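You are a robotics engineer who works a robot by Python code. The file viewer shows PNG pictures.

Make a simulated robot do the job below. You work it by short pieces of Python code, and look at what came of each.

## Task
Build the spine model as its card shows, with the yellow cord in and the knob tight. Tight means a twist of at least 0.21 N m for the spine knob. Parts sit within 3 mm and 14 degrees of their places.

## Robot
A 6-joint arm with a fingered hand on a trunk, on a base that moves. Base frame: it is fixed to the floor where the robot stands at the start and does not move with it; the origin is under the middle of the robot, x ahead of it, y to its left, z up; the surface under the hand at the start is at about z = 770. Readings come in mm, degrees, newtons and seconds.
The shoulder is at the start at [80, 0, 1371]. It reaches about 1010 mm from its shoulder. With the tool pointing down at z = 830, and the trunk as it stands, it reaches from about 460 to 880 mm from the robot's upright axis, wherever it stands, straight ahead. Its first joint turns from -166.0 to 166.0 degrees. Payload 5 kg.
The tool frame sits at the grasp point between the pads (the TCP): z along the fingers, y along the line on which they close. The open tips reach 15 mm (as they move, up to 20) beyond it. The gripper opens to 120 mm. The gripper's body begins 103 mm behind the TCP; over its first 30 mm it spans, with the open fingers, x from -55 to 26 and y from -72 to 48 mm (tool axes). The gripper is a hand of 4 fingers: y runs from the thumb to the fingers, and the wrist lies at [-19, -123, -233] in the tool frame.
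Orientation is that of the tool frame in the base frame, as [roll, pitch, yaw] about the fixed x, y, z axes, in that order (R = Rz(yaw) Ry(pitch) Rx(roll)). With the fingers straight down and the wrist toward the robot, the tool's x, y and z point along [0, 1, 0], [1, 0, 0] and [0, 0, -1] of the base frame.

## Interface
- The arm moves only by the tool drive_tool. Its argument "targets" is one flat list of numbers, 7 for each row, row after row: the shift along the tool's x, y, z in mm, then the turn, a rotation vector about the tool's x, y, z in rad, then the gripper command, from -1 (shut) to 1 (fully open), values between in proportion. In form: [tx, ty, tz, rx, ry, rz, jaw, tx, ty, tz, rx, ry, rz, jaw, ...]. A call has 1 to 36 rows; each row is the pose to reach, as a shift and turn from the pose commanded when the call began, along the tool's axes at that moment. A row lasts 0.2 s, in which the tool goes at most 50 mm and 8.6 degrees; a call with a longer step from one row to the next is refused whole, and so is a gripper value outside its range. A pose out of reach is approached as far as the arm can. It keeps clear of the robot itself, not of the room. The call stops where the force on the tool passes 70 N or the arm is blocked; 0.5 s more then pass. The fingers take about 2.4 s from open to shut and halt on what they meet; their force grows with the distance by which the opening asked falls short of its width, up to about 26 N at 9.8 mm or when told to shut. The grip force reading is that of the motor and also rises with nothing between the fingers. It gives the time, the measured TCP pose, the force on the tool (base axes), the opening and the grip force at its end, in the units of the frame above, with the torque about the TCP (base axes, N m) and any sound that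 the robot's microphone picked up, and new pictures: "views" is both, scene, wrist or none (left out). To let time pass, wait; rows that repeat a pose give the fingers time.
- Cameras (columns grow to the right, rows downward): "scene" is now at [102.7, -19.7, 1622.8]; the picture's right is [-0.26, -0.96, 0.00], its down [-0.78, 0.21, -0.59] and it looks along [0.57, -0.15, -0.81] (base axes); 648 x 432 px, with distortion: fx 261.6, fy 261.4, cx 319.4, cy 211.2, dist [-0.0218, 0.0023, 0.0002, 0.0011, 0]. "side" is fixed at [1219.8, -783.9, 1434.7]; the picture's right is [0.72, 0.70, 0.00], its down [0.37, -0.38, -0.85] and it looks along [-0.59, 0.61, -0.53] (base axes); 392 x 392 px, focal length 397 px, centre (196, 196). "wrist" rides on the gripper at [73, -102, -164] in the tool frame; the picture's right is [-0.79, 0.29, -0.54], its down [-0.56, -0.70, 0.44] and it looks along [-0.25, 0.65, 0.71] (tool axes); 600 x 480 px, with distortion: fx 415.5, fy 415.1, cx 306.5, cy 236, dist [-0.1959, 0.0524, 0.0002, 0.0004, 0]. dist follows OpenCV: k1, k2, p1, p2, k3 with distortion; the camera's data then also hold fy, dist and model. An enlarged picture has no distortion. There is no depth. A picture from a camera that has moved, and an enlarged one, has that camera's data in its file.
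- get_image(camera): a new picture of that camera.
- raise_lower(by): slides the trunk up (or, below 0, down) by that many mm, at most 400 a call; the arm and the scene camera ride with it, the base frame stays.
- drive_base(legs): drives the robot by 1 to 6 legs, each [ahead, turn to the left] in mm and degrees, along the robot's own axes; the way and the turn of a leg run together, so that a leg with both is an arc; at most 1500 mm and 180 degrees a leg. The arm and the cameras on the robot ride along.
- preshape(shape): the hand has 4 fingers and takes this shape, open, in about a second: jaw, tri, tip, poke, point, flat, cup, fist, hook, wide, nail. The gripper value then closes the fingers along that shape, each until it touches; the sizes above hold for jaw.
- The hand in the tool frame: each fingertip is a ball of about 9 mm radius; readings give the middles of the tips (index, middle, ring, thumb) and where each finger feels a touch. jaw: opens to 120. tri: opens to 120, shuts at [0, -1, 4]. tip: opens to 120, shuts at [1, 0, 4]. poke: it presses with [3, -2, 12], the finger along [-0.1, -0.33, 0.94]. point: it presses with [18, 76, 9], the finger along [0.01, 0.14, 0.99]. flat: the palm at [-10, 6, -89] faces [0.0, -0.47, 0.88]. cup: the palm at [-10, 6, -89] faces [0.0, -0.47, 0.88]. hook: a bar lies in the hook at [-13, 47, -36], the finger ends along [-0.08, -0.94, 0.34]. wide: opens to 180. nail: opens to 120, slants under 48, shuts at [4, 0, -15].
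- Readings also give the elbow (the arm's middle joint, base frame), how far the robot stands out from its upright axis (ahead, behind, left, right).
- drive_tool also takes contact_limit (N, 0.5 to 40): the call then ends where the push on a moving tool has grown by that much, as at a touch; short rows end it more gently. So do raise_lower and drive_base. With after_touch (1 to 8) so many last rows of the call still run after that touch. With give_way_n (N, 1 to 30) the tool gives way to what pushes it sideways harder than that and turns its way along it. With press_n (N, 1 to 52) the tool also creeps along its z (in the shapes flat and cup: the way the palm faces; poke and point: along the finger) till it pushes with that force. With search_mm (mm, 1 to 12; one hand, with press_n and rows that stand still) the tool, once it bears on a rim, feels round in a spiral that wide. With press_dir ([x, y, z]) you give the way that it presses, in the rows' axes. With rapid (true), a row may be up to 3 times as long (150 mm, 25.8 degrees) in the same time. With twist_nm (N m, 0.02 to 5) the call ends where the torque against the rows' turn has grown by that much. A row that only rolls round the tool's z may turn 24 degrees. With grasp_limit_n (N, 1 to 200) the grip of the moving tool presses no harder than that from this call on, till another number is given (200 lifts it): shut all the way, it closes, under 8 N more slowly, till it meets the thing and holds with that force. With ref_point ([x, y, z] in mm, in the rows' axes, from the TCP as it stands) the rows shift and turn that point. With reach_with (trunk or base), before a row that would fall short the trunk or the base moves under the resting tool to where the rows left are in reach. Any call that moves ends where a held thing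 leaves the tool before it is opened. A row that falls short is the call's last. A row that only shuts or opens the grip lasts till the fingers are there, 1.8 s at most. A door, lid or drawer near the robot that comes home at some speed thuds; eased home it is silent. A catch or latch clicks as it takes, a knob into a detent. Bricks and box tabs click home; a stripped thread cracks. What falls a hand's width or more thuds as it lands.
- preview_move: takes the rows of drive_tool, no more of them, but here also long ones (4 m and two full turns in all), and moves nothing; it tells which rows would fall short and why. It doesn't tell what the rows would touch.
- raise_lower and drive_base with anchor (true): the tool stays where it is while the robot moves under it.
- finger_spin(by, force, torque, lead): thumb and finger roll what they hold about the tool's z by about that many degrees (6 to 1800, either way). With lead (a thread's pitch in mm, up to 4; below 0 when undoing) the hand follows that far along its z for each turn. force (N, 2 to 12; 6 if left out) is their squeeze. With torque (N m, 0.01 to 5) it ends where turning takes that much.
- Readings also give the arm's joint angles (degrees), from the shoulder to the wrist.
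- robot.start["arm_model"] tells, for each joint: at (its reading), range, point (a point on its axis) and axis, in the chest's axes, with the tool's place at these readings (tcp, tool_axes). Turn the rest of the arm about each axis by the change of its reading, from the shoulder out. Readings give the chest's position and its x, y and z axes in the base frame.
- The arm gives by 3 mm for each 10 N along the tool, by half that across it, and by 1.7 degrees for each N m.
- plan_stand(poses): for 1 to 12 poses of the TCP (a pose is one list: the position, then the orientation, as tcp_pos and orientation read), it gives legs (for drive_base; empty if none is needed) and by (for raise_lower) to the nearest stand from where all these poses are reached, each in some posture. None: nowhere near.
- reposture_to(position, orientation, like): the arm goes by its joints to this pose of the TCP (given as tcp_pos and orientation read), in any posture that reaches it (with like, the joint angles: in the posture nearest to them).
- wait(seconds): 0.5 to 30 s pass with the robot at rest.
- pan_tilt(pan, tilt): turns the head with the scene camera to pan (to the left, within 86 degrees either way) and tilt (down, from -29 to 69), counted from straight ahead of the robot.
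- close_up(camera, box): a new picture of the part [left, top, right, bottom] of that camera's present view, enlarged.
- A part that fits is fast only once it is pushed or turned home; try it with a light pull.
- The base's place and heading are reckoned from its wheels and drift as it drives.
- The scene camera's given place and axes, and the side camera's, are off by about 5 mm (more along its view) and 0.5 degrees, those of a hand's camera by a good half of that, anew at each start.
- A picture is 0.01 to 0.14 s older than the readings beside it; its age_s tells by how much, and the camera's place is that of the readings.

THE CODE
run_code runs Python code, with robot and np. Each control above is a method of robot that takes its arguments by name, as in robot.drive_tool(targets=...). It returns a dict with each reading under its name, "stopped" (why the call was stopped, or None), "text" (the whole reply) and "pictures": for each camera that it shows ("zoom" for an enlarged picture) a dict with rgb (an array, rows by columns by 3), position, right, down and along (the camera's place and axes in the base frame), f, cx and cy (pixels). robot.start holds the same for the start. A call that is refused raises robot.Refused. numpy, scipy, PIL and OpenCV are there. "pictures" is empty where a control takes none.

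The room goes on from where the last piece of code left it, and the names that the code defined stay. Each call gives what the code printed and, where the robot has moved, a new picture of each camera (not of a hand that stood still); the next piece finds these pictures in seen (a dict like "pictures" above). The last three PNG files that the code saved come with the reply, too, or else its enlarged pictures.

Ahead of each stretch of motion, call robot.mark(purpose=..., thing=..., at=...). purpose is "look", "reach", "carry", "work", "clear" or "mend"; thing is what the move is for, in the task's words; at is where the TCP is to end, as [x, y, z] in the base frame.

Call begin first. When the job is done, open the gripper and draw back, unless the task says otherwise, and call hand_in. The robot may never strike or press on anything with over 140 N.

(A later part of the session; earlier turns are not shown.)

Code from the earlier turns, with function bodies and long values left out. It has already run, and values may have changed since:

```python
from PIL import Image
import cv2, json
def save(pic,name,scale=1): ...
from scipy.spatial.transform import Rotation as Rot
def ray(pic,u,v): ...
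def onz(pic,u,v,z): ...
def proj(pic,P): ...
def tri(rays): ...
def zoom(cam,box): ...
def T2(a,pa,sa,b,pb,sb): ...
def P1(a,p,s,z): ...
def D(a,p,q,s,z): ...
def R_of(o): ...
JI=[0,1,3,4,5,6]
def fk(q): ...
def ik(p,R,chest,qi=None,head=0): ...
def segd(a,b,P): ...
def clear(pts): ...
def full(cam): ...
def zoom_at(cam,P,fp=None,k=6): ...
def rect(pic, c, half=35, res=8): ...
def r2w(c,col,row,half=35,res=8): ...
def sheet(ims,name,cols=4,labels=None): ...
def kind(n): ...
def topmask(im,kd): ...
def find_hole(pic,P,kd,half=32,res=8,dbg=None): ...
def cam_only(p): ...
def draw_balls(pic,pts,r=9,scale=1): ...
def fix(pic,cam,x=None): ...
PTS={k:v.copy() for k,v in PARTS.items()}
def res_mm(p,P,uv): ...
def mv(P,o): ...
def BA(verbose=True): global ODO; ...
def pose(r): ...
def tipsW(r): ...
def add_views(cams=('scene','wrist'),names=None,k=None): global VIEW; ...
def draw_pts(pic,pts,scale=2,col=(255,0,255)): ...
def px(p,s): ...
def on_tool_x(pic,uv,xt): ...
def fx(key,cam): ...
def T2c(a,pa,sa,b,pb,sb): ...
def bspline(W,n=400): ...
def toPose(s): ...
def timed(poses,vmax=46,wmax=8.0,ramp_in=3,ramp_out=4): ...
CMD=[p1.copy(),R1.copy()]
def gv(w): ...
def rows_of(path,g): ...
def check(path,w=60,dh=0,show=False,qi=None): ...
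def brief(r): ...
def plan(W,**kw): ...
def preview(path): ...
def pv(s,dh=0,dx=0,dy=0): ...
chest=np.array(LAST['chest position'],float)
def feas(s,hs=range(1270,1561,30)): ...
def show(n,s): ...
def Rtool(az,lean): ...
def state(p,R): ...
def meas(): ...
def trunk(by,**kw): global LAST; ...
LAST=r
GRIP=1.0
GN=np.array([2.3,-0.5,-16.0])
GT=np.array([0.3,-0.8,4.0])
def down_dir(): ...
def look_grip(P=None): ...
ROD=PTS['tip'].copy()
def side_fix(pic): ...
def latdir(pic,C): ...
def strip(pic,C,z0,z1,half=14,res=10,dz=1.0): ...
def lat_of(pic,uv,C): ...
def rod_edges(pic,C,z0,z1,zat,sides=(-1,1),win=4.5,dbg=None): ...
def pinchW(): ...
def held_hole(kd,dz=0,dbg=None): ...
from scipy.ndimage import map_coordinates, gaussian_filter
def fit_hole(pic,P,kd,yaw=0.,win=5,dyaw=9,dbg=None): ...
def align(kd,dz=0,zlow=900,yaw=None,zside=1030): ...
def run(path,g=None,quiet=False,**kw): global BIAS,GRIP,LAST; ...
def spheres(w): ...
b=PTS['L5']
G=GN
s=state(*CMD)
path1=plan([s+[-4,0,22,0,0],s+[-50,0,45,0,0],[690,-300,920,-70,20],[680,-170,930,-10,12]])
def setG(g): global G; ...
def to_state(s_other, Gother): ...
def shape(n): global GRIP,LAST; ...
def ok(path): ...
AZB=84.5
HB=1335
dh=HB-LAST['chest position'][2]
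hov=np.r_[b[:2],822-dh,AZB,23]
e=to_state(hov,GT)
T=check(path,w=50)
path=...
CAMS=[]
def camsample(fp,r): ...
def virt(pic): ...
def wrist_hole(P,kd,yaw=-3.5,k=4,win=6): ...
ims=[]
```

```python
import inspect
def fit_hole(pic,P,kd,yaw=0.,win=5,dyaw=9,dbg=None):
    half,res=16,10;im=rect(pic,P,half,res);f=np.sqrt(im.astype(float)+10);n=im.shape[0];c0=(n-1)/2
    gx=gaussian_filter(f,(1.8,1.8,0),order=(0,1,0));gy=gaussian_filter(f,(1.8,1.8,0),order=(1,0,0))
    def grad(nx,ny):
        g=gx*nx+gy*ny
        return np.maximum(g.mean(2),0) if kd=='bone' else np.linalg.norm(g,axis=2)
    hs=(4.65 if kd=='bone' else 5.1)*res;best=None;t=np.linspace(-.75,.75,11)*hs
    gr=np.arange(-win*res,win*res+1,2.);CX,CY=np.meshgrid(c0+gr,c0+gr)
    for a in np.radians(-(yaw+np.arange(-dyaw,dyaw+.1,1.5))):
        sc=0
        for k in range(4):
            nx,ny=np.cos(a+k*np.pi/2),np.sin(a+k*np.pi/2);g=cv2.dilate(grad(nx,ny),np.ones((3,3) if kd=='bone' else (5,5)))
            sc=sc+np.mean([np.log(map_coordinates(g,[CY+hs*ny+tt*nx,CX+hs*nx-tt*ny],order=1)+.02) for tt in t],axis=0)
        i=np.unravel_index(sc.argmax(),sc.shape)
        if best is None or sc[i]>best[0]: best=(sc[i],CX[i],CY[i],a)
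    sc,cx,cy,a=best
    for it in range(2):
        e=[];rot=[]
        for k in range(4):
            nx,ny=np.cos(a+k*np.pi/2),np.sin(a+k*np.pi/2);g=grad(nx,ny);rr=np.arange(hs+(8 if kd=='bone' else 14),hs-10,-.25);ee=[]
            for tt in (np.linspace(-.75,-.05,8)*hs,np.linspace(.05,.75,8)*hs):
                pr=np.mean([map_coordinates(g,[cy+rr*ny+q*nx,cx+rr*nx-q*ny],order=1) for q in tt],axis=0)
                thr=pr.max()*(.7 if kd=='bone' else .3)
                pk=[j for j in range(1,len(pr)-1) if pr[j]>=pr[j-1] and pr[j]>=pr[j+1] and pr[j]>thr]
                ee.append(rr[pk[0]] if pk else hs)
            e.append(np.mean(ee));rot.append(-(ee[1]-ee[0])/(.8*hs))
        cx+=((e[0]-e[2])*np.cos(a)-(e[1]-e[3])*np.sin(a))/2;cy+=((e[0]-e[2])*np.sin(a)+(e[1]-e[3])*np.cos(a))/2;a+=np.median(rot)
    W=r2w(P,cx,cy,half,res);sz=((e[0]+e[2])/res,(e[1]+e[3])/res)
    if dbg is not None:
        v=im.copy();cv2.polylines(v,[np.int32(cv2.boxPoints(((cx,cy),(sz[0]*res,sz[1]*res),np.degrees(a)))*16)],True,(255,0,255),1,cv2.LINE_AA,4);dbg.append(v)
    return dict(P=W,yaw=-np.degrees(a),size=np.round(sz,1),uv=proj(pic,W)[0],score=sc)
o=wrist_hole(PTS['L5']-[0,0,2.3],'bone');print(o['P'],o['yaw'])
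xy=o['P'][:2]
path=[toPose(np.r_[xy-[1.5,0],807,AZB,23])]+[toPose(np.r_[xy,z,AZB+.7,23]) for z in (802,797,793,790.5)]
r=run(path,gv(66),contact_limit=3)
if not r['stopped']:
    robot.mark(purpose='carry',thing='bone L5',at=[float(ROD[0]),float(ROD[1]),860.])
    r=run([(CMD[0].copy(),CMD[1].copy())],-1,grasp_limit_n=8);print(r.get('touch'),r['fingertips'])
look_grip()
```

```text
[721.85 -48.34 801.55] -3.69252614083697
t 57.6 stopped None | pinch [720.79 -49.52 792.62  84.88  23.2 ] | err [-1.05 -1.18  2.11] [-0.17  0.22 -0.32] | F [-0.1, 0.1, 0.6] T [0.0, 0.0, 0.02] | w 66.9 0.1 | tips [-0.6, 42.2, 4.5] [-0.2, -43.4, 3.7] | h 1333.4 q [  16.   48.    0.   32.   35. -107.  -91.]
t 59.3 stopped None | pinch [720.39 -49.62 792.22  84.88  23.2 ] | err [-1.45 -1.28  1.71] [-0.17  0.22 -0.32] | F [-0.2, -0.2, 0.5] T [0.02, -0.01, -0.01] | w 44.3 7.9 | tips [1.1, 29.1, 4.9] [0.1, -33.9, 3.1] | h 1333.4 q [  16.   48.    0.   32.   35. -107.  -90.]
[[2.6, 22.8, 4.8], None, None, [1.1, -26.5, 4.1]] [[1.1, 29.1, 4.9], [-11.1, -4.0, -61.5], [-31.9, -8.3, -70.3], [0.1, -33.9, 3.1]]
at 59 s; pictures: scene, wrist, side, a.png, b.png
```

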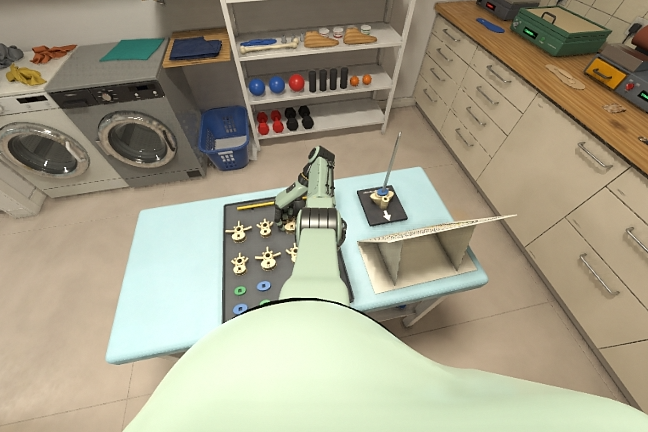

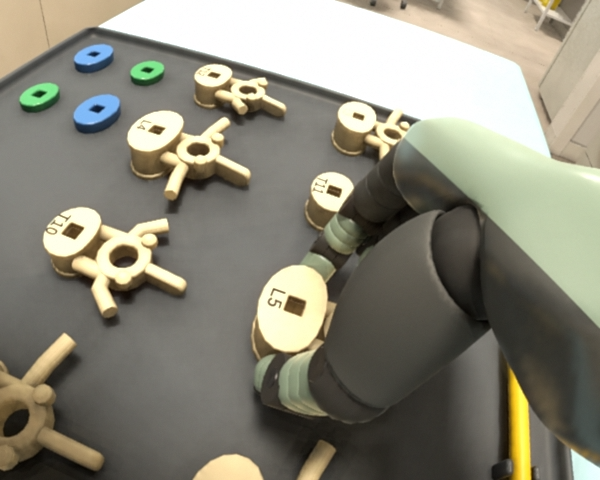

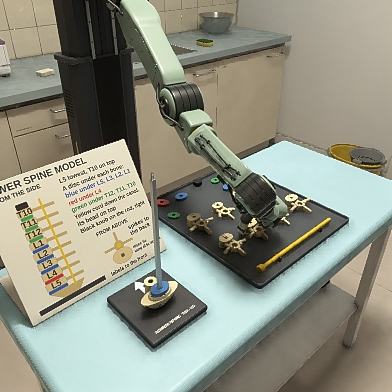

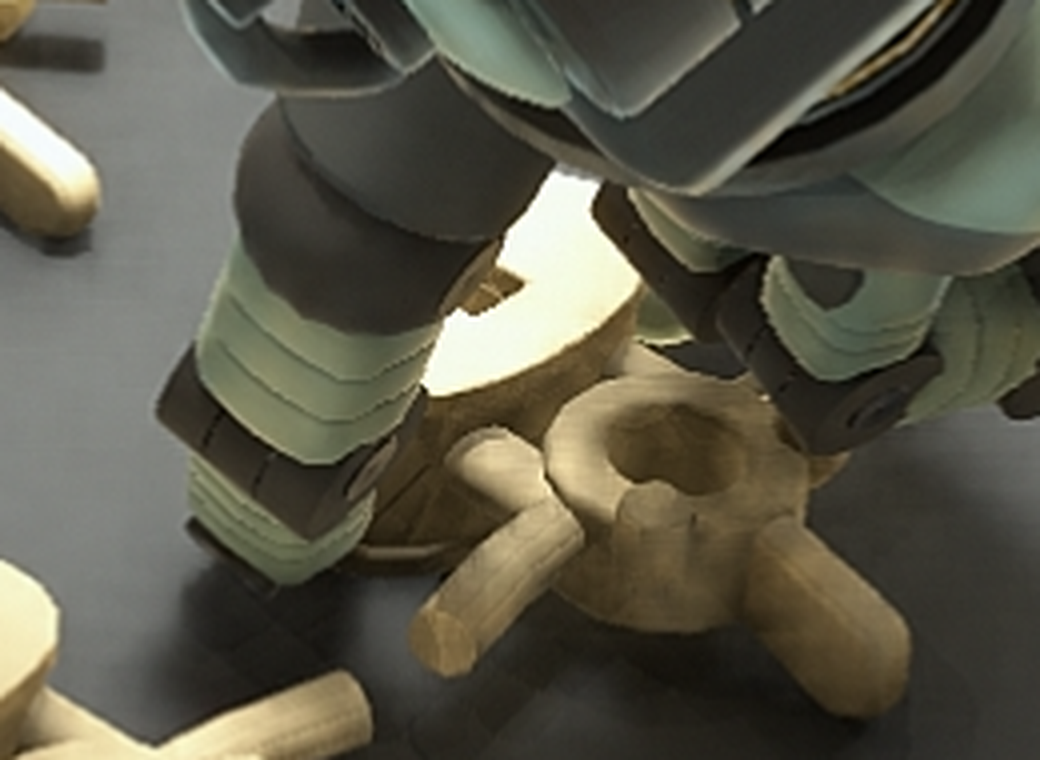

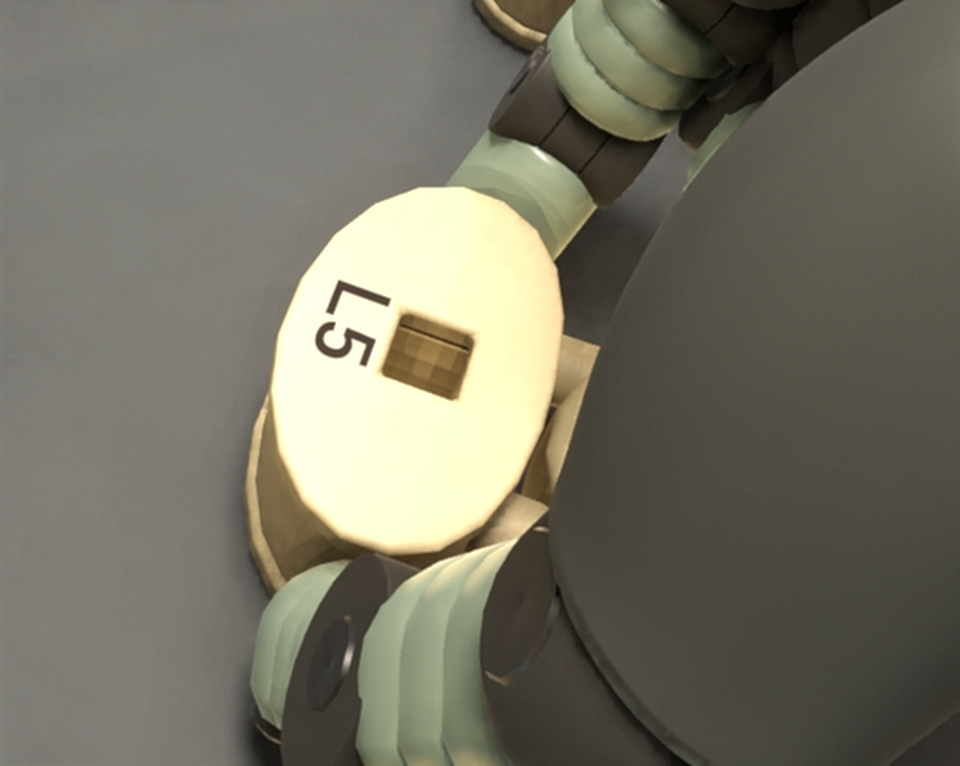

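```python
def inhand(kd,dz,yaw=None):
    s=state(*CMD);o=wrist_hole(s[:3]+[0,0,dz],kd,yaw=(s[3]+45)%90-45 if yaw is None else yaw)
    d=o['P']-s[:3];a=np.radians(s[3]);f=np.array([-np.sin(a),np.cos(a)]);l=np.array([np.cos(a),np.sin(a)])
    print('in hand: forward',round(d[:2]@f,2),'toward index',round(d[:2]@l,2),'yaw',round((o['yaw']-s[3]+45)%90-45,1),o['size']);return o
o=inhand('bone',11.3)
w0=zoom('wrist',[240,220,375,400])
r=trunk(1500-LAST['chest position'][2]);print(r.get('touch'))
o=inhand('bone',11.3)
w1=zoom('wrist',[240,220,375,400]);sheet([w0['rgb'],w1['rgb']],'a.png',2)
s=state(*CMD);AZR=-93.3-1.2
path=plan([s+[-15,0,25,-25,0],[690,-110,1080,10,23],[700,-250,1170,-60,23],[755,-406,1170,AZR,23],[755,-406,1134,AZR,23]])
T=check(path,w=50,show=True);ok(path)
```

```text
in hand: forward 1.69 toward index -1.34 yaw 0.5 [9.4 9.4]
t 61.9 stopped None | pinch [721.49 -49.92 957.52  84.88  23.2 ] | err [-0.35 -1.58  0.31] [-0.17  0.22 -0.32] | F [1.0, 0.2, -0.5] T [0.02, 0.02, 0.02] | w 43.9 8.1 | tips [1.1, 29.1, 4.9] [0.1, -33.9, 3.1] | h 1500.1 q [  16.   48.    0.   32.   35. -108.  -90.]
[[2.5, 23.1, 4.4], None, None, [2.8, -25.8, 4.4]]
in hand: forward 1.6 toward index -1.23 yaw 0.5 [9.2 9.3]
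[721. -48. 959.] [  17.   47.   36.   36. -108.  -88.] [   0.   36. -108.  258.  242.  164.  948.]
[718. -49. 963.] [  18.   43.   43.   38. -109.  -83.] [   0.   43. -109.  243.  241.  156.  953.]
[715. -50. 970.] [  19.   40.   51.   41. -110.  -77.] [   0.   51. -110.  225.  238.  146.  960.]
[712. -54. 981.] [  21.   36.   60.   43. -110.  -68.] [   0.   60. -110.  206.  229.  136.  970.]
[708. -59. 992.] [  23.   32.   68.   45. -109.  -61.] [   0.   68. -109.  193.  224.  133.  981.]
[ 705.  -66. 1004.] [  24.   29.   76.   46. -108.  -53.] [   0.   76. -108.  183.  221.  135.  993.]
[ 703.  -74. 1017.] [  26.   26.   82.   46. -106.  -46.] [   0.   82. -106.  177.  221.  143. 1006.]
[ 700.  -83. 1030.] [  28.   24.   88.   46. -105.  -39.] [   0.   88. -105.  174.  217.  156. 1019.]
[ 698.  -93. 1043.] [  29.   22.   94.   45. -103.  -32.] [   0.   94. -103.  174.  211.  172. 1032.]
[ 697. -104. 1056.] [  31.   20.   99.   44. -102.  -26.] [   0.   99. -102.  177.  209.  187. 1045.]
[ 696. -116. 1069.] [  32.   19.  104.   42. -100.  -19.] [   0.  104. -100.  181.  210.  192. 1058.]
[ 695. -129. 1081.] [ 33.  17. 108.  39. -99. -13.] [   0.  108.  -99.  187.  210.  185. 1068.]
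[ 695. -142. 1093.] [ 33.  16. 112.  35. -98.  -7.] [   0.  112.  -98.  193.  211.  175. 1066.]
[ 695. -156. 1104.] [ 34.  16. 115.  32. -97.  -1.] [   0.  115.  -97.  200.  213.  167. 1064.]
[ 696. -171. 1115.] [ 34.  15. 118.  27. -96.   6.] [   0.  118.  -96.  205.  217.  157. 1063.]
[ 698. -188. 1125.] [ 33.  15. 120.  22. -95.  12.] [   0.  120.  -95.  210.  222.  148. 1063.]
[ 700. -205. 1134.] [ 33.  16. 121.  17. -95.  18.] [   0.  121.  -95.  213.  227.  141. 1064.]
[ 703. -224. 1142.] [ 32.  17. 122.  11. -95.  23.] [   0.  122.  -95.  215.  233.  131. 1066.]
[ 707. -245. 1149.] [ 31.  18. 121.   5. -95.  29.] [   0.  121.  -95.  214.  237.  118. 1069.]
[ 713. -267. 1155.] [ 31.  19. 120.  -1. -95.  35.] [   0.  120.  -95.  212.  243.  104. 1074.]
[ 719. -292. 1160.] [ 30.  22. 118.  -6. -95.  40.] [   0.  118.  -95.  209.  249.   83. 1081.]
[ 727. -320. 1164.] [ 30.  24. 114. -12. -95.  46.] [   0.  114.  -95.  204.  256.   62. 1089.]
[ 736. -349. 1164.] [ 30.  27. 109. -17. -94.  51.] [   0.  109.  -94.  200.  263.   45. 1099.]
[ 744. -373. 1162.] [ 30.  29. 104. -21. -93.  56.] [   0.  104.  -93.  198.  269.   37. 1108.]
[ 750. -393. 1155.] [ 30.  31. 100. -24. -92.  61.] [   0.  100.  -92.  196.  271.   35. 1115.]
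[ 754. -404. 1143.] [ 30.  31.  96. -26. -90.  64.] [   0.   96.  -90.  195.  268.   31. 1118.]
[ 755. -406. 1134.] [ 30.  31.  95. -26. -89.  64.] [   0.   95.  -89.  194.  264.   24. 1116.]
rows 27 ikerr 0.0 j4min 36 j6min -110 armaxis-card 174 hand-card 209 hand-rod 24 lowest 948
at 62 s; pictures: scene, wrist, side, a.png
```

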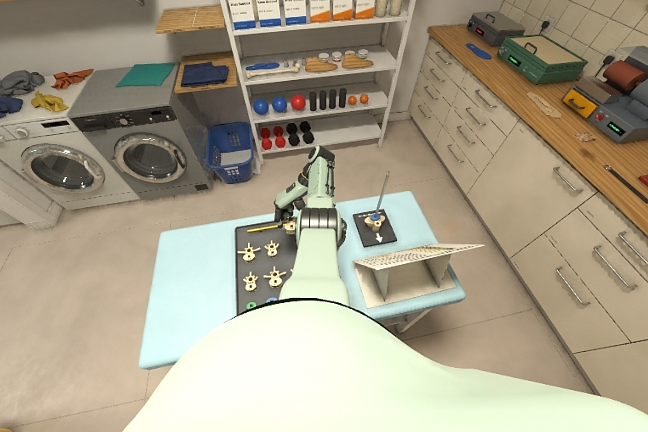

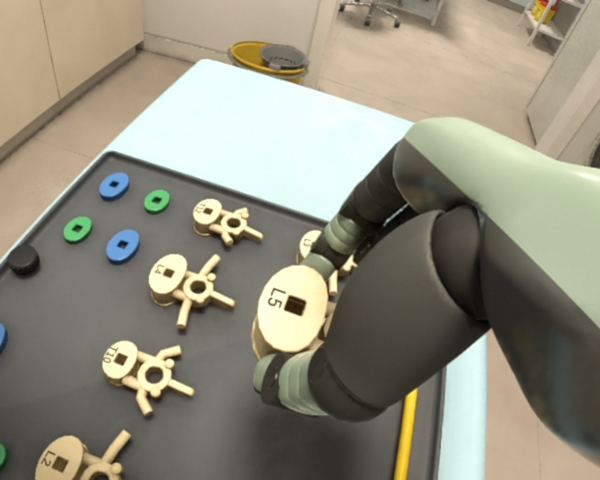

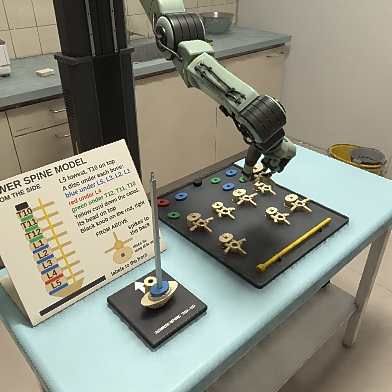

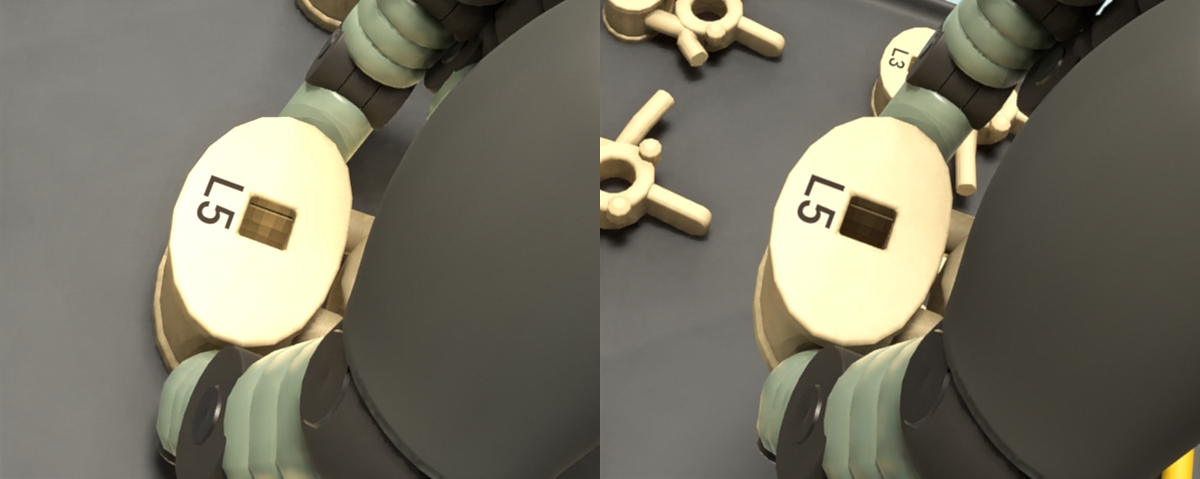

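```python
AZR=-94.0
path=plan([s+[-15,0,25,-25,0],[690,-110,1080,10,23],[700,-250,1170,-60,23],[753.5,-407,1170,AZR,23],[753.5,-407,1134,AZR,23]])
r=run(path);print(r.get('touch'))
o=inhand('bone',11.3)
A=align('bone',dz=11.3,zlow=880)
save(zoom_at('side',pinchW(),k=6),'a.png',2.5);save(zoom('wrist',[190,240,380,450]),'b.png',1.5)
```

```text
t 67.7 stopped None | pinch [ 752.9  -408.97 1137.02  -94.14   23.1 ] | err [-0.61 -1.96  3.01] [-0.1  -0.09 -0.14] | F [-0.3, 0.0, -0.6] T [0.02, 0.0, 0.02] | w 43.7 8.1 | tips [1.1, 29.1, 4.9] [0.1, -33.9, 3.1] | h 1500.1 q [ 30.  31.   0.  96. -26. -89.  64.]
[[1.9, 22.0, 5.3], None, None, [1.7, -26.1, 4.2]]
in hand: forward 1.76 toward index -1.28 yaw 0.0 [9.2 9.4]
hole [ 754.55 -408.1  1148.96] resid 0.24 rel pinch [ 1.65  0.86 11.94] yaw w/s -4.3 -2.2 size [9.3 9.4] [9.  9.1]
rod wrist [-0.95 -0.95  0.  ] side [0.42 0.1  0.  ] | hole-rod [ 2.09 -1.56]  by triangulation [ 3.19 -2.6 ]  by reading [ 1.54 -3.46]
at 68 s; pictures: scene, wrist, side, c.png, a.png, b.png
```

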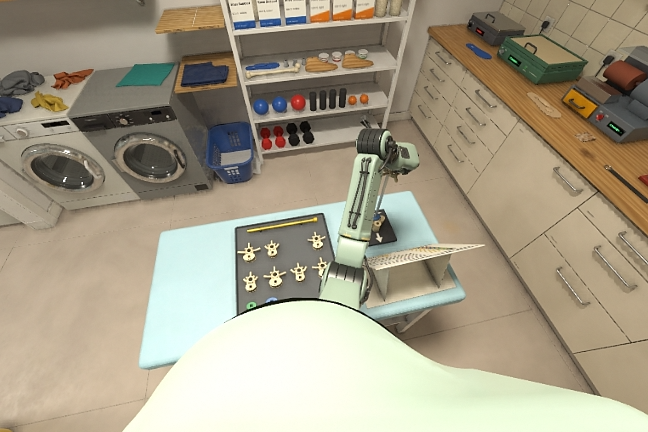

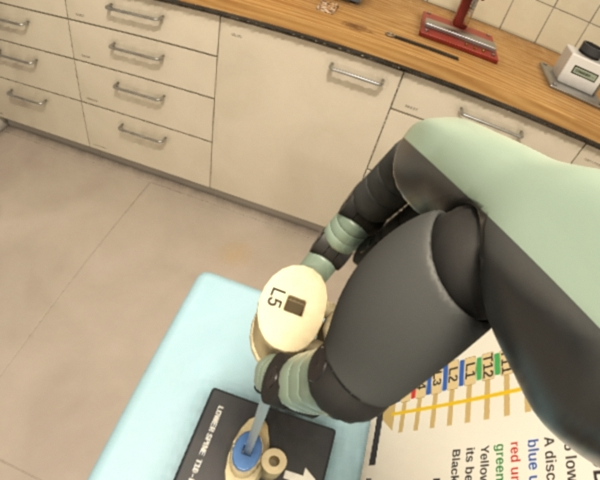

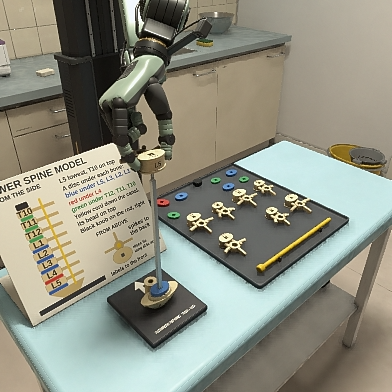

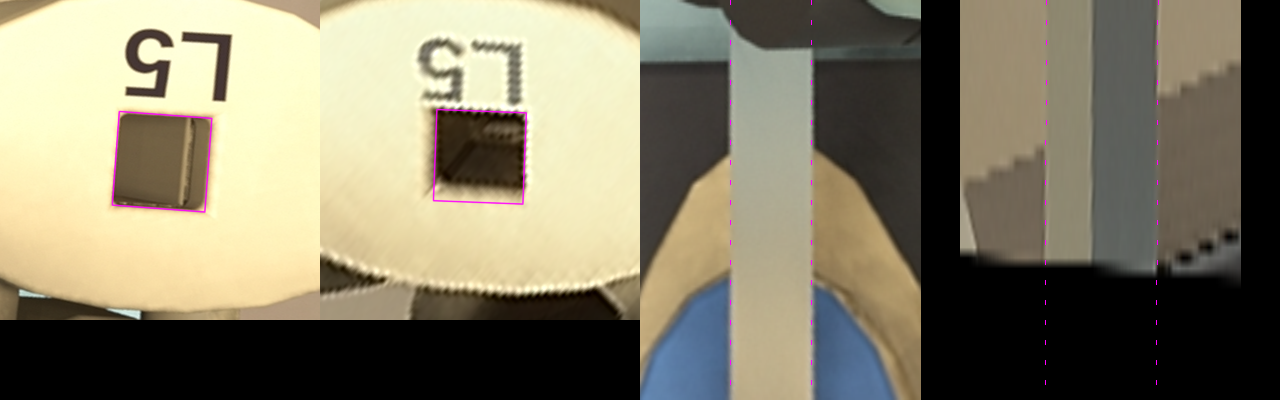

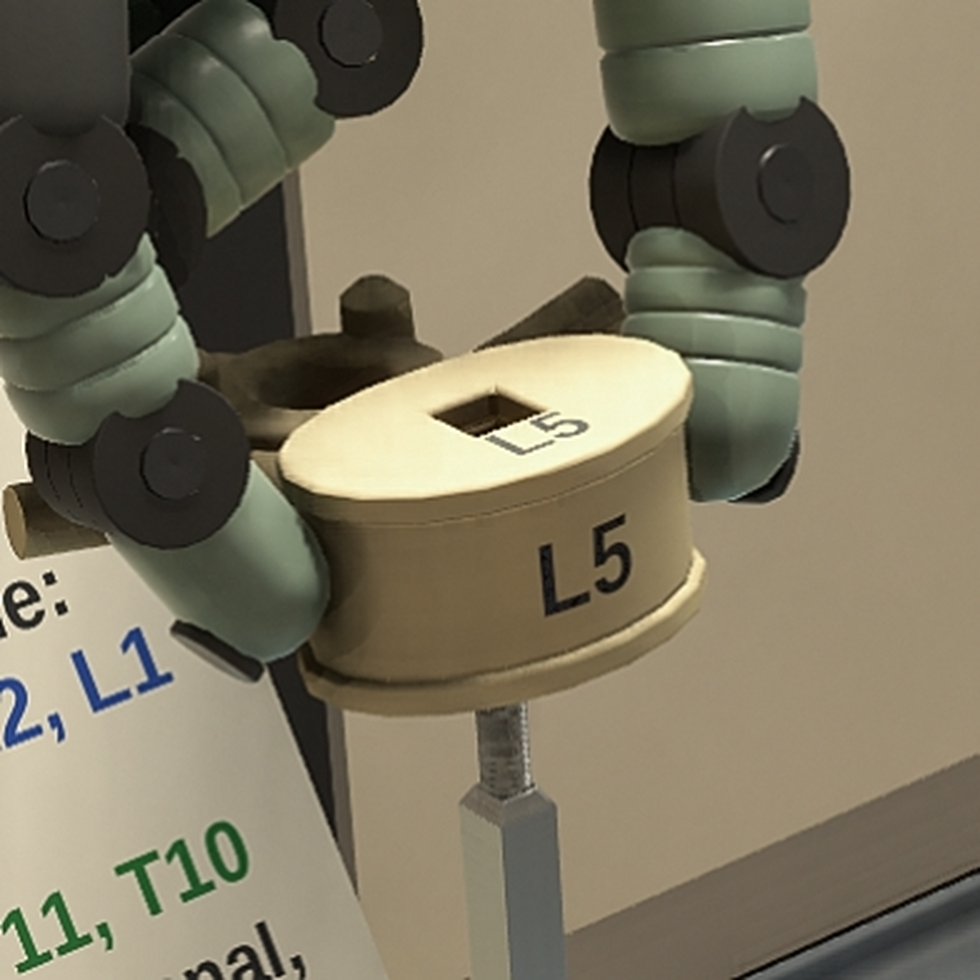

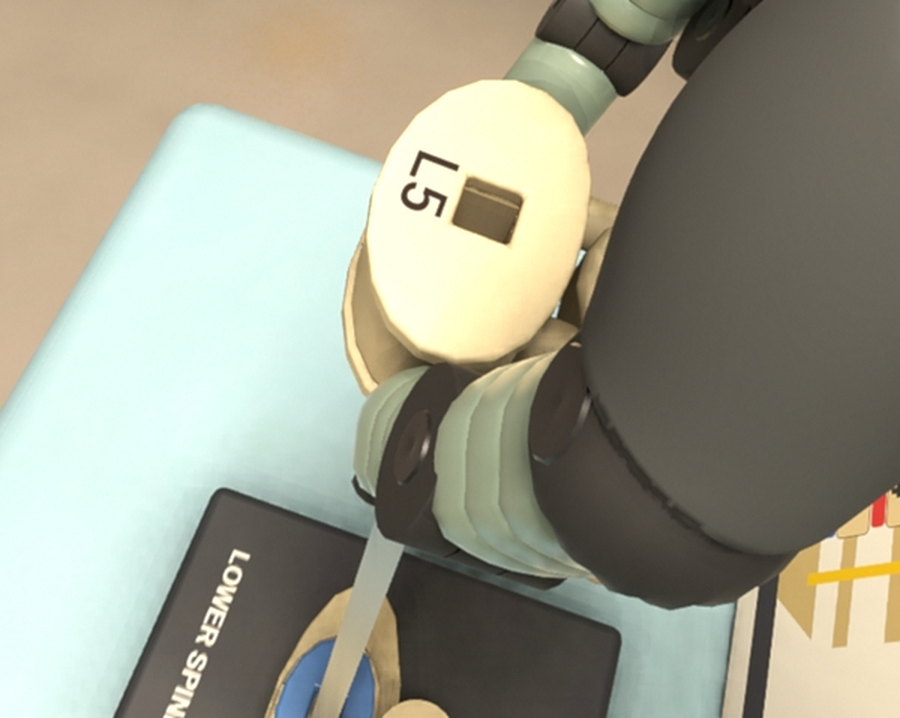

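```python
s=state(*CMD);XY=s[:2]-A['off'];AZ=s[3]+0.3
zs=[1131,1128,1125,1122,1119,1116,1113,1110,1107,1104,1101,1097,1092,1087,1082]
r=run([toPose(np.r_[XY,z,AZ,23]) for z in zs],contact_limit=2.5);print(r.get('touch'))
o=inhand('bone',11.3)
save(zoom_at('side',pinchW(),k=6),'a.png',2)
```

```text
t 70.2 stopped stopped in row 10: the force on the tool changed by as much as was asked; the commanded pose now lies on the row's line, as far along as the tool got | pinch [ 750.99 -406.27 1110.41  -94.14   23.  ] | err [-0.42 -0.8   2.51] [-0.09  0.01 -0.44] | F [-0.4, -0.2, -1.0] T [-0.06, 0.0, -0.02] | w 43.7 7.9 | tips [1.1, 29.1, 4.9] [0.8, -33.1, 3.3] | h 1500.1 q [ 30.  29.   0.  95. -26. -86.  65.]
[[2.3, 23.2, 4.9], None, None, [2.3, -25.6, 3.5]]
in hand: forward 2.03 toward index -1.15 yaw 0.4 [9.2 9.4]
at 70 s; pictures: scene, wrist, side, a.png
```

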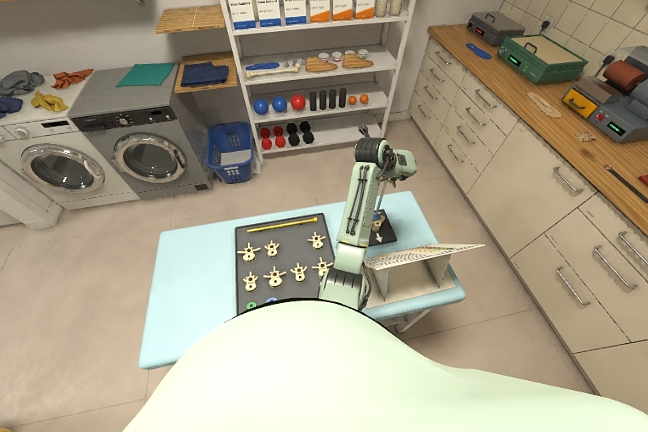

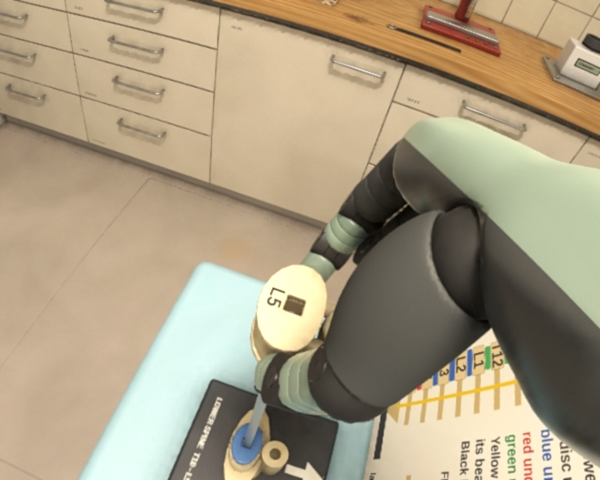

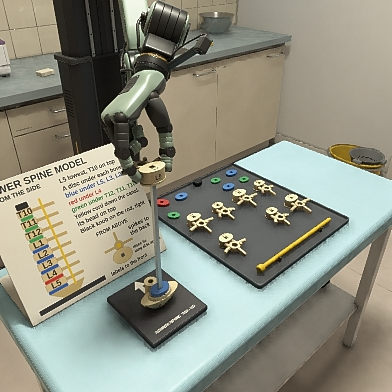

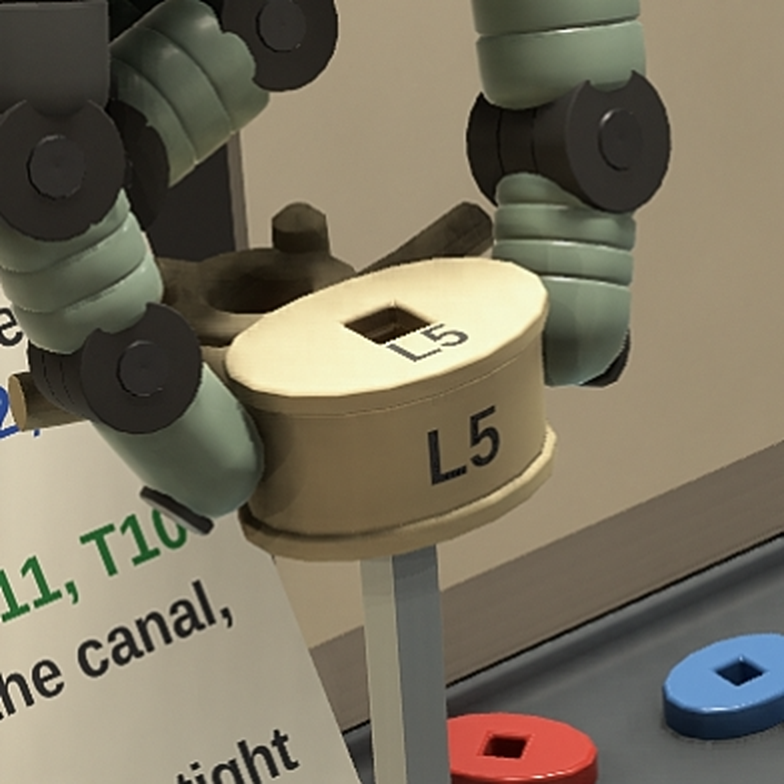

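```python
A=align('bone',dz=11.3,zlow=880)
s_=side_fix(zoom_at('side',pinchW(),k=6));P=A['P']
def ell(c,a,b,yaw,n=60):
    t=np.linspace(0,2*np.pi,n);cy,sy=np.cos(np.radians(yaw)),np.sin(np.radians(yaw))
    return np.array(c)+np.outer(b*np.cos(t),[cy,sy,0])+np.outer(a*np.sin(t),[-sy,cy,0])
def draw_lines(pic,lines,scale=3):
    im=cv2.resize(pic['rgb'],None,fx=scale,fy=scale,interpolation=cv2.INTER_CUBIC)
    for L in lines: cv2.polylines(im,[np.int32(((proj(pic,L)+.5)*scale-.5)*16)],False,(255,0,255),1,cv2.LINE_AA,4)
    return im
Image.fromarray(draw_lines(s_,[ell(P,25,16.3,-3.8),ell(P-[0,0,24],25.5,16.8,-3.8),ell(P+[-30.7,2,-5.3],7,7,0)])).save('a.png')
w_=fix(zoom_at('wrist',P,k=4),'wrist')
Image.fromarray(draw_lines(w_,[ell(P,25,16.3,-3.8),ell(P-[0,0,24],25.5,16.8,-3.8)],2)).save('b.png')
```

```text
hole [ 751.94 -405.42 1123.62] resid 0.05 rel pinch [ 0.95  0.85 13.2 ] yaw w/s -3.9 -3.1 size [9.2 9.4] [9.  9.2]
rod wrist [-0.56 -0.9   0.  ] side [0.38 0.05 0.01] | hole-rod [-0.09  0.51]  by triangulation [0.59 0.08]  by reading [-0.36 -0.76]
at 70 s; pictures: c.png, a.png, b.png
```

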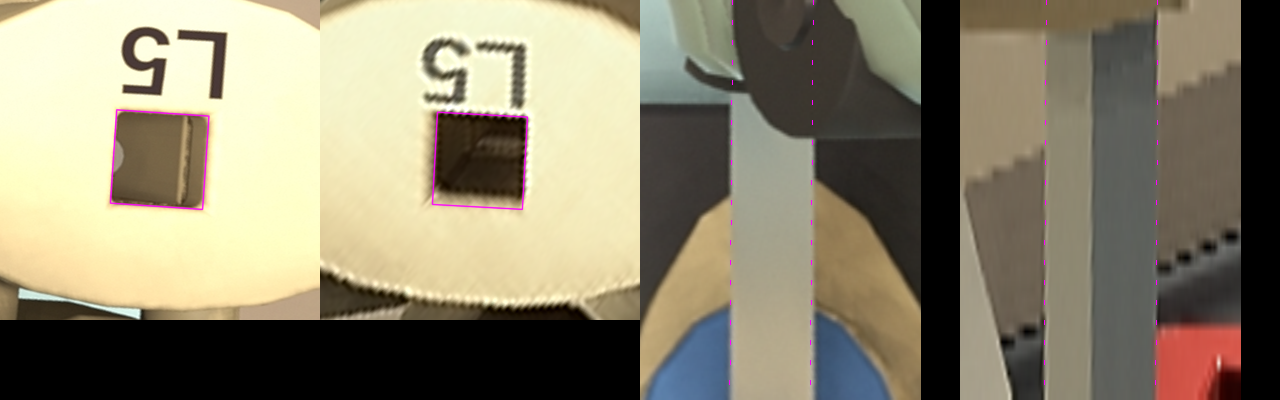

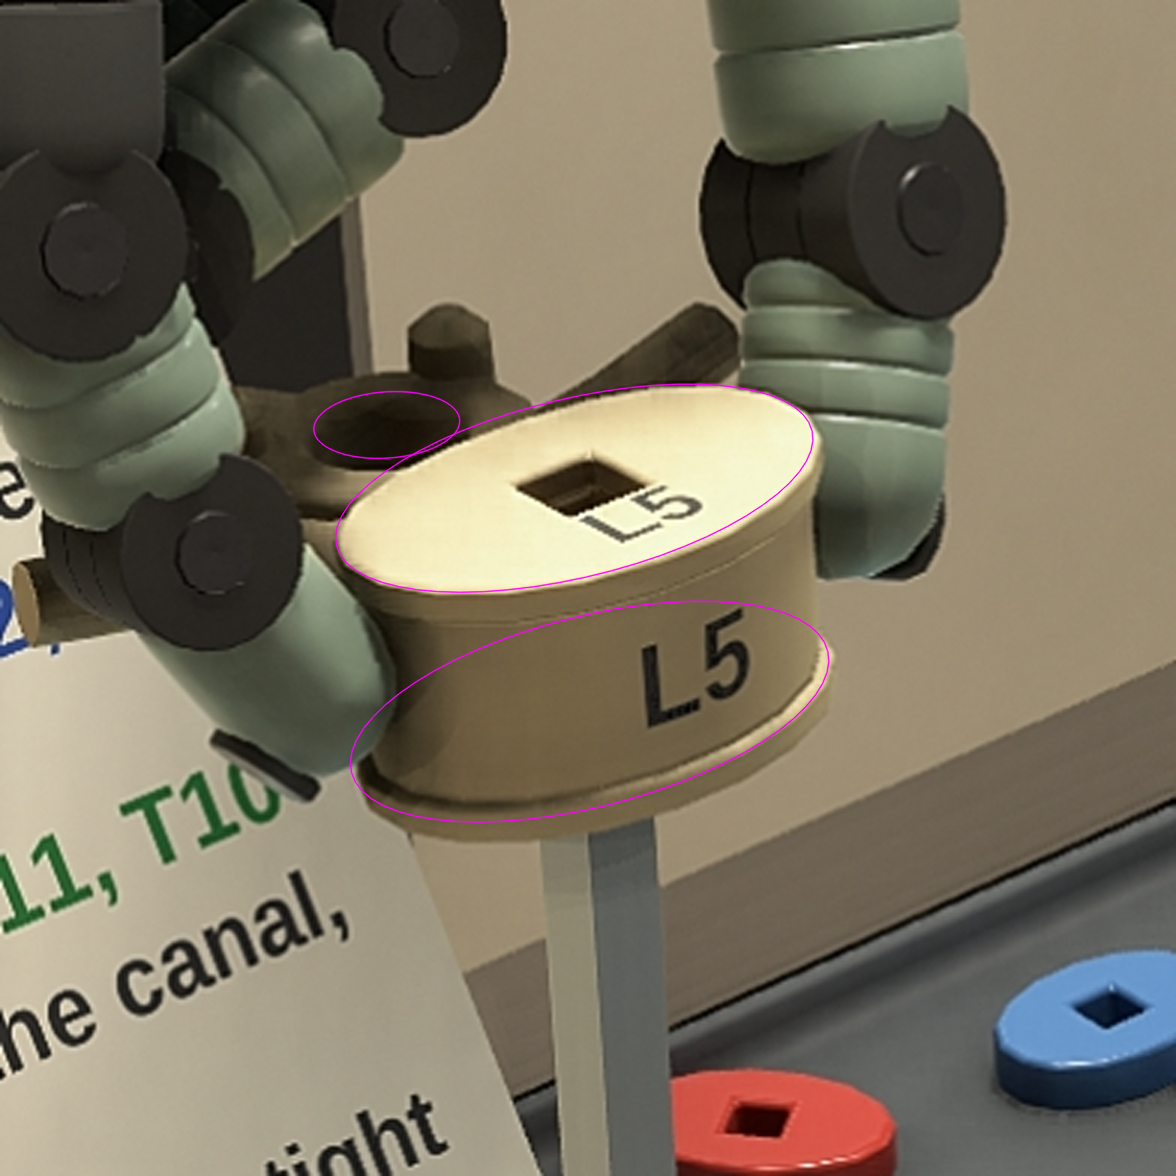

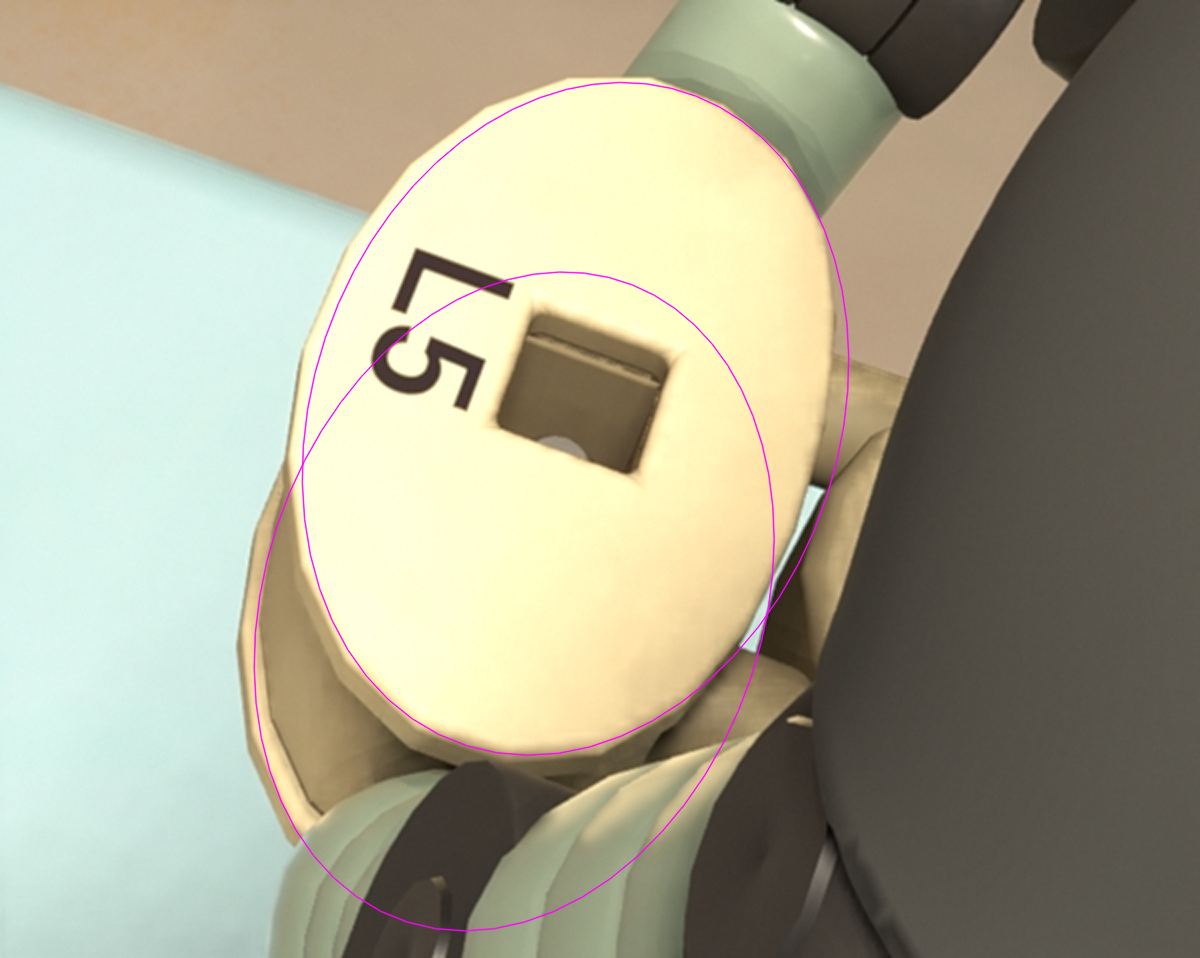

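```python
s=state(*CMD);XY=s[:2]+[-0.2,-0.6]
zs=s[2]+np.array([0,-1,-2,-3.5,-5,-7,-10,-14,-19,-24])
r=run([toPose(np.r_[XY,z,AZ,23]) for z in zs],contact_limit=4);print(r.get('touch'))
o=inhand('bone',11.3)
save(zoom_at('side',pinchW(),k=6),'a.png',2);save(zoom('wrist',[240,220,375,400]),'b.png',1.5)
```

```text
t 72.7 stopped None | pinch [ 749.6  -407.07 1088.22  -94.14   23.1 ] | err [-1.62 -1.    4.31] [-0.1  -0.09 -0.44] | F [1.1, -0.7, 0.6] T [-0.01, -0.04, -0.01] | w 43.5 7.8 | tips [1.1, 29.1, 4.9] [0.8, -33.1, 3.3] | h 1500.1 q [ 30.  27.   0.  93. -26. -84.  66.]
[[1.6, 23.4, 5.3], None, None, [2.2, -25.8, 4.1]]
in hand: forward 2.27 toward index -0.8 yaw -0.0 [9.5 9.4]
at 73 s; pictures: scene, wrist, side, a.png, b.png
```

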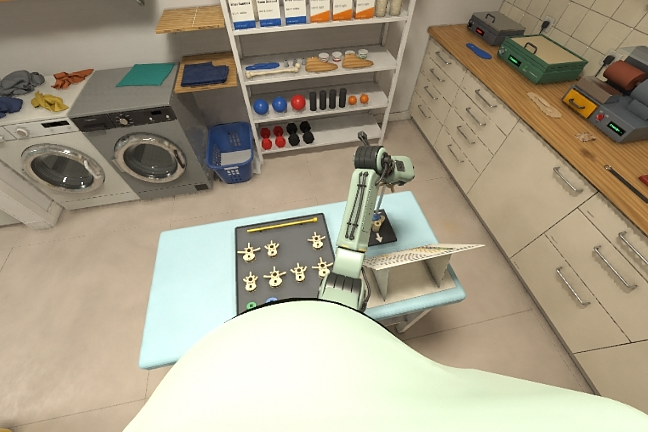

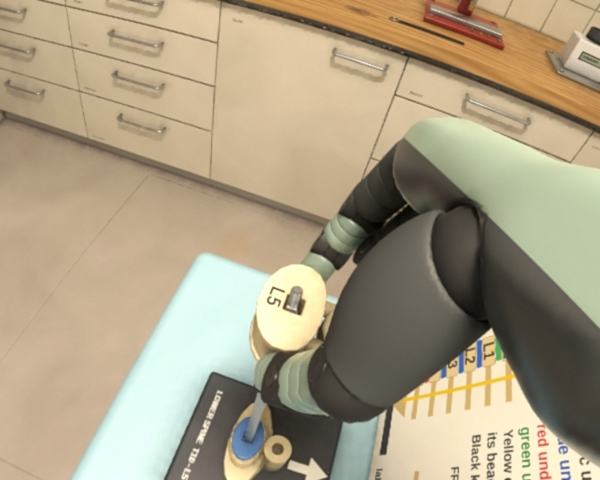

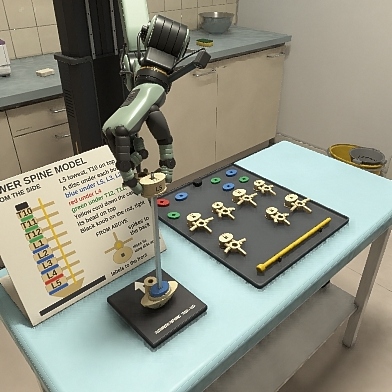

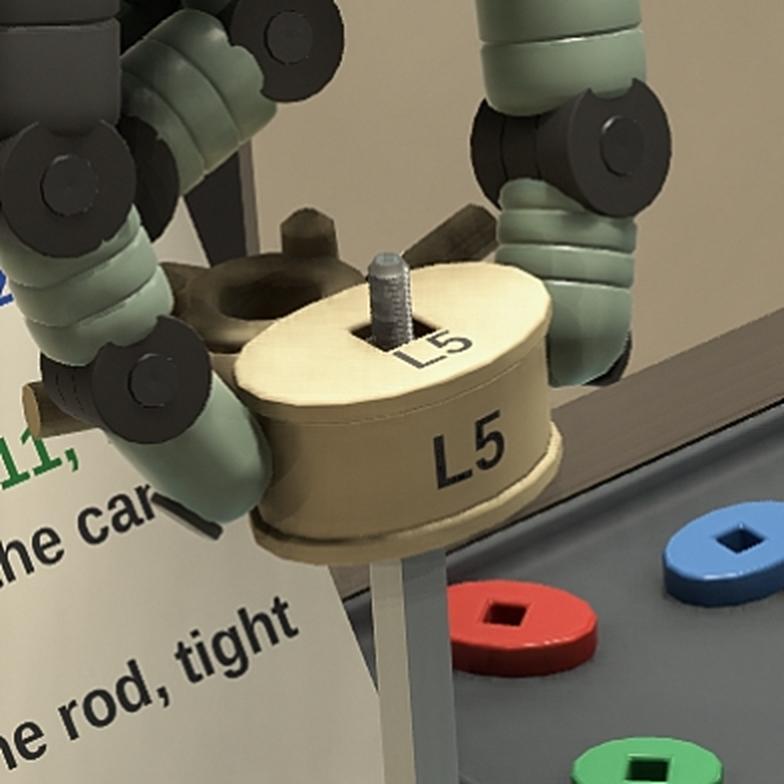

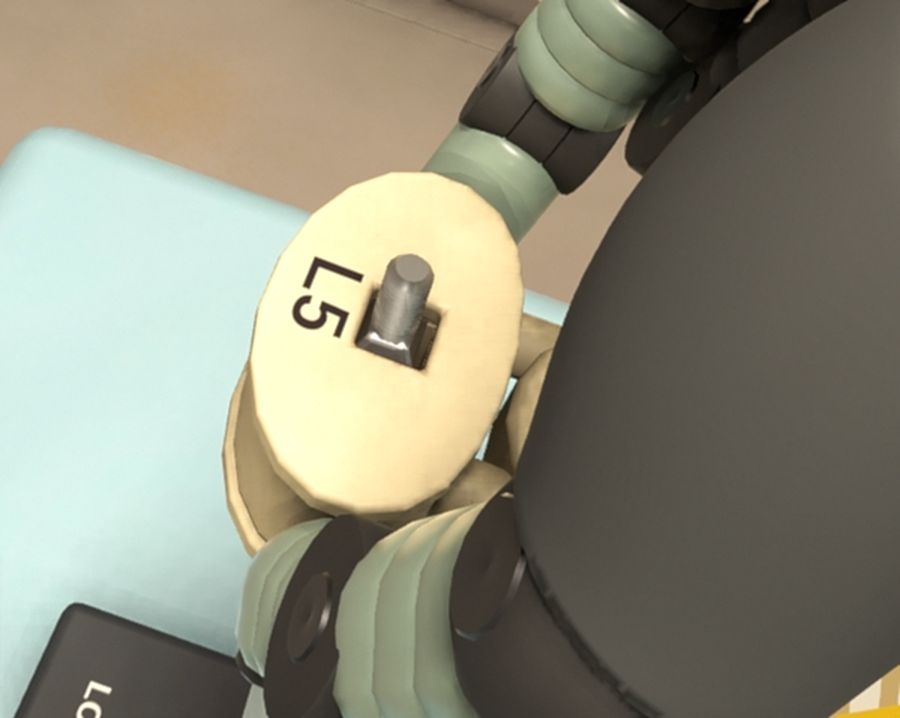

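```python
XY=XY+[0.8,-0.2]
r=run(plan([np.r_[XY,1060,AZ,23],np.r_[XY,1000,AZ,23],np.r_[XY,866,AZ,23]],vmax=22,ramp_in=2,ramp_out=2));o=inhand('bone',11.3)
r=run([toPose(np.r_[XY,z,AZ,23]) for z in [862,858,856,854.5,853,851.5,850,848.5,847]],contact_limit=2.5);print(r.get('touch'))
save(zoom_at('side',pinchW(),k=6),'a.png',2)
if r['stopped'] and pinchW()[2]<859:
    robot.mark(purpose='clear',thing='bone L5',at=[710.,-400.,900.])
    r=run([(CMD[0].copy(),CMD[1].copy())],gv(62))
    save(zoom_at('side',pinchW(),k=6),'b.png',2)
```

```text
t 75.5 stopped None | pinch [ 749.3  -406.45  871.12  -93.9    23.2 ] | err [-2.72 -0.2   5.11] [-0.01 -0.2  -0.2 ] | F [0.6, -1.6, 0.7] T [0.02, 0.01, 0.0] | w 42.0 7.9 | tips [1.1, 29.1, 4.9] [-0.1, -33.3, 3.7] | h 1500.8 q [ 30.  24.   0.  62. -32. -53.  84.]
in hand: forward 3.06 toward index -0.85 yaw -0.6 [9.2 9.8]
t 77.7 stopped stopped in row 8: the force on the tool changed by as much as was asked; the commanded pose now lies on the row's line, as far along as the tool got | pinch [ 750.2  -406.65  858.12  -93.9    23.2 ] | err [-1.82 -0.4   4.5 ] [-0.01 -0.2  -0.2 ] | F [0.1, -0.7, 1.1] T [0.03, -0.01, -0.03] | w 41.8 8.3 | tips [1.1, 29.1, 4.9] [-0.8, -32.6, 3.9] | h 1498.4 q [ 30.  24.   0.  59. -34. -51.  86.]
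[[1.4, 23.2, 4.9], None, None, [2.2, -25.7, 5.2]]
t 79.4 stopped None | pinch [ 750.4  -405.45  857.72  -93.9    23.2 ] | err [-1.62  0.8   4.1 ] [-0.01 -0.2  -0.2 ] | F [-0.1, -0.2, -0.5] T [-0.01, 0.02, 0.0] | w 62.5 0.0 | tips [-0.2, 40.5, 5.4] [0.6, -41.8, 3.9] | h 1498.4 q [ 30.  24.   0.  59. -34. -51.  86.]
at 79 s; pictures: scene, wrist, side, a.png, b.png
```

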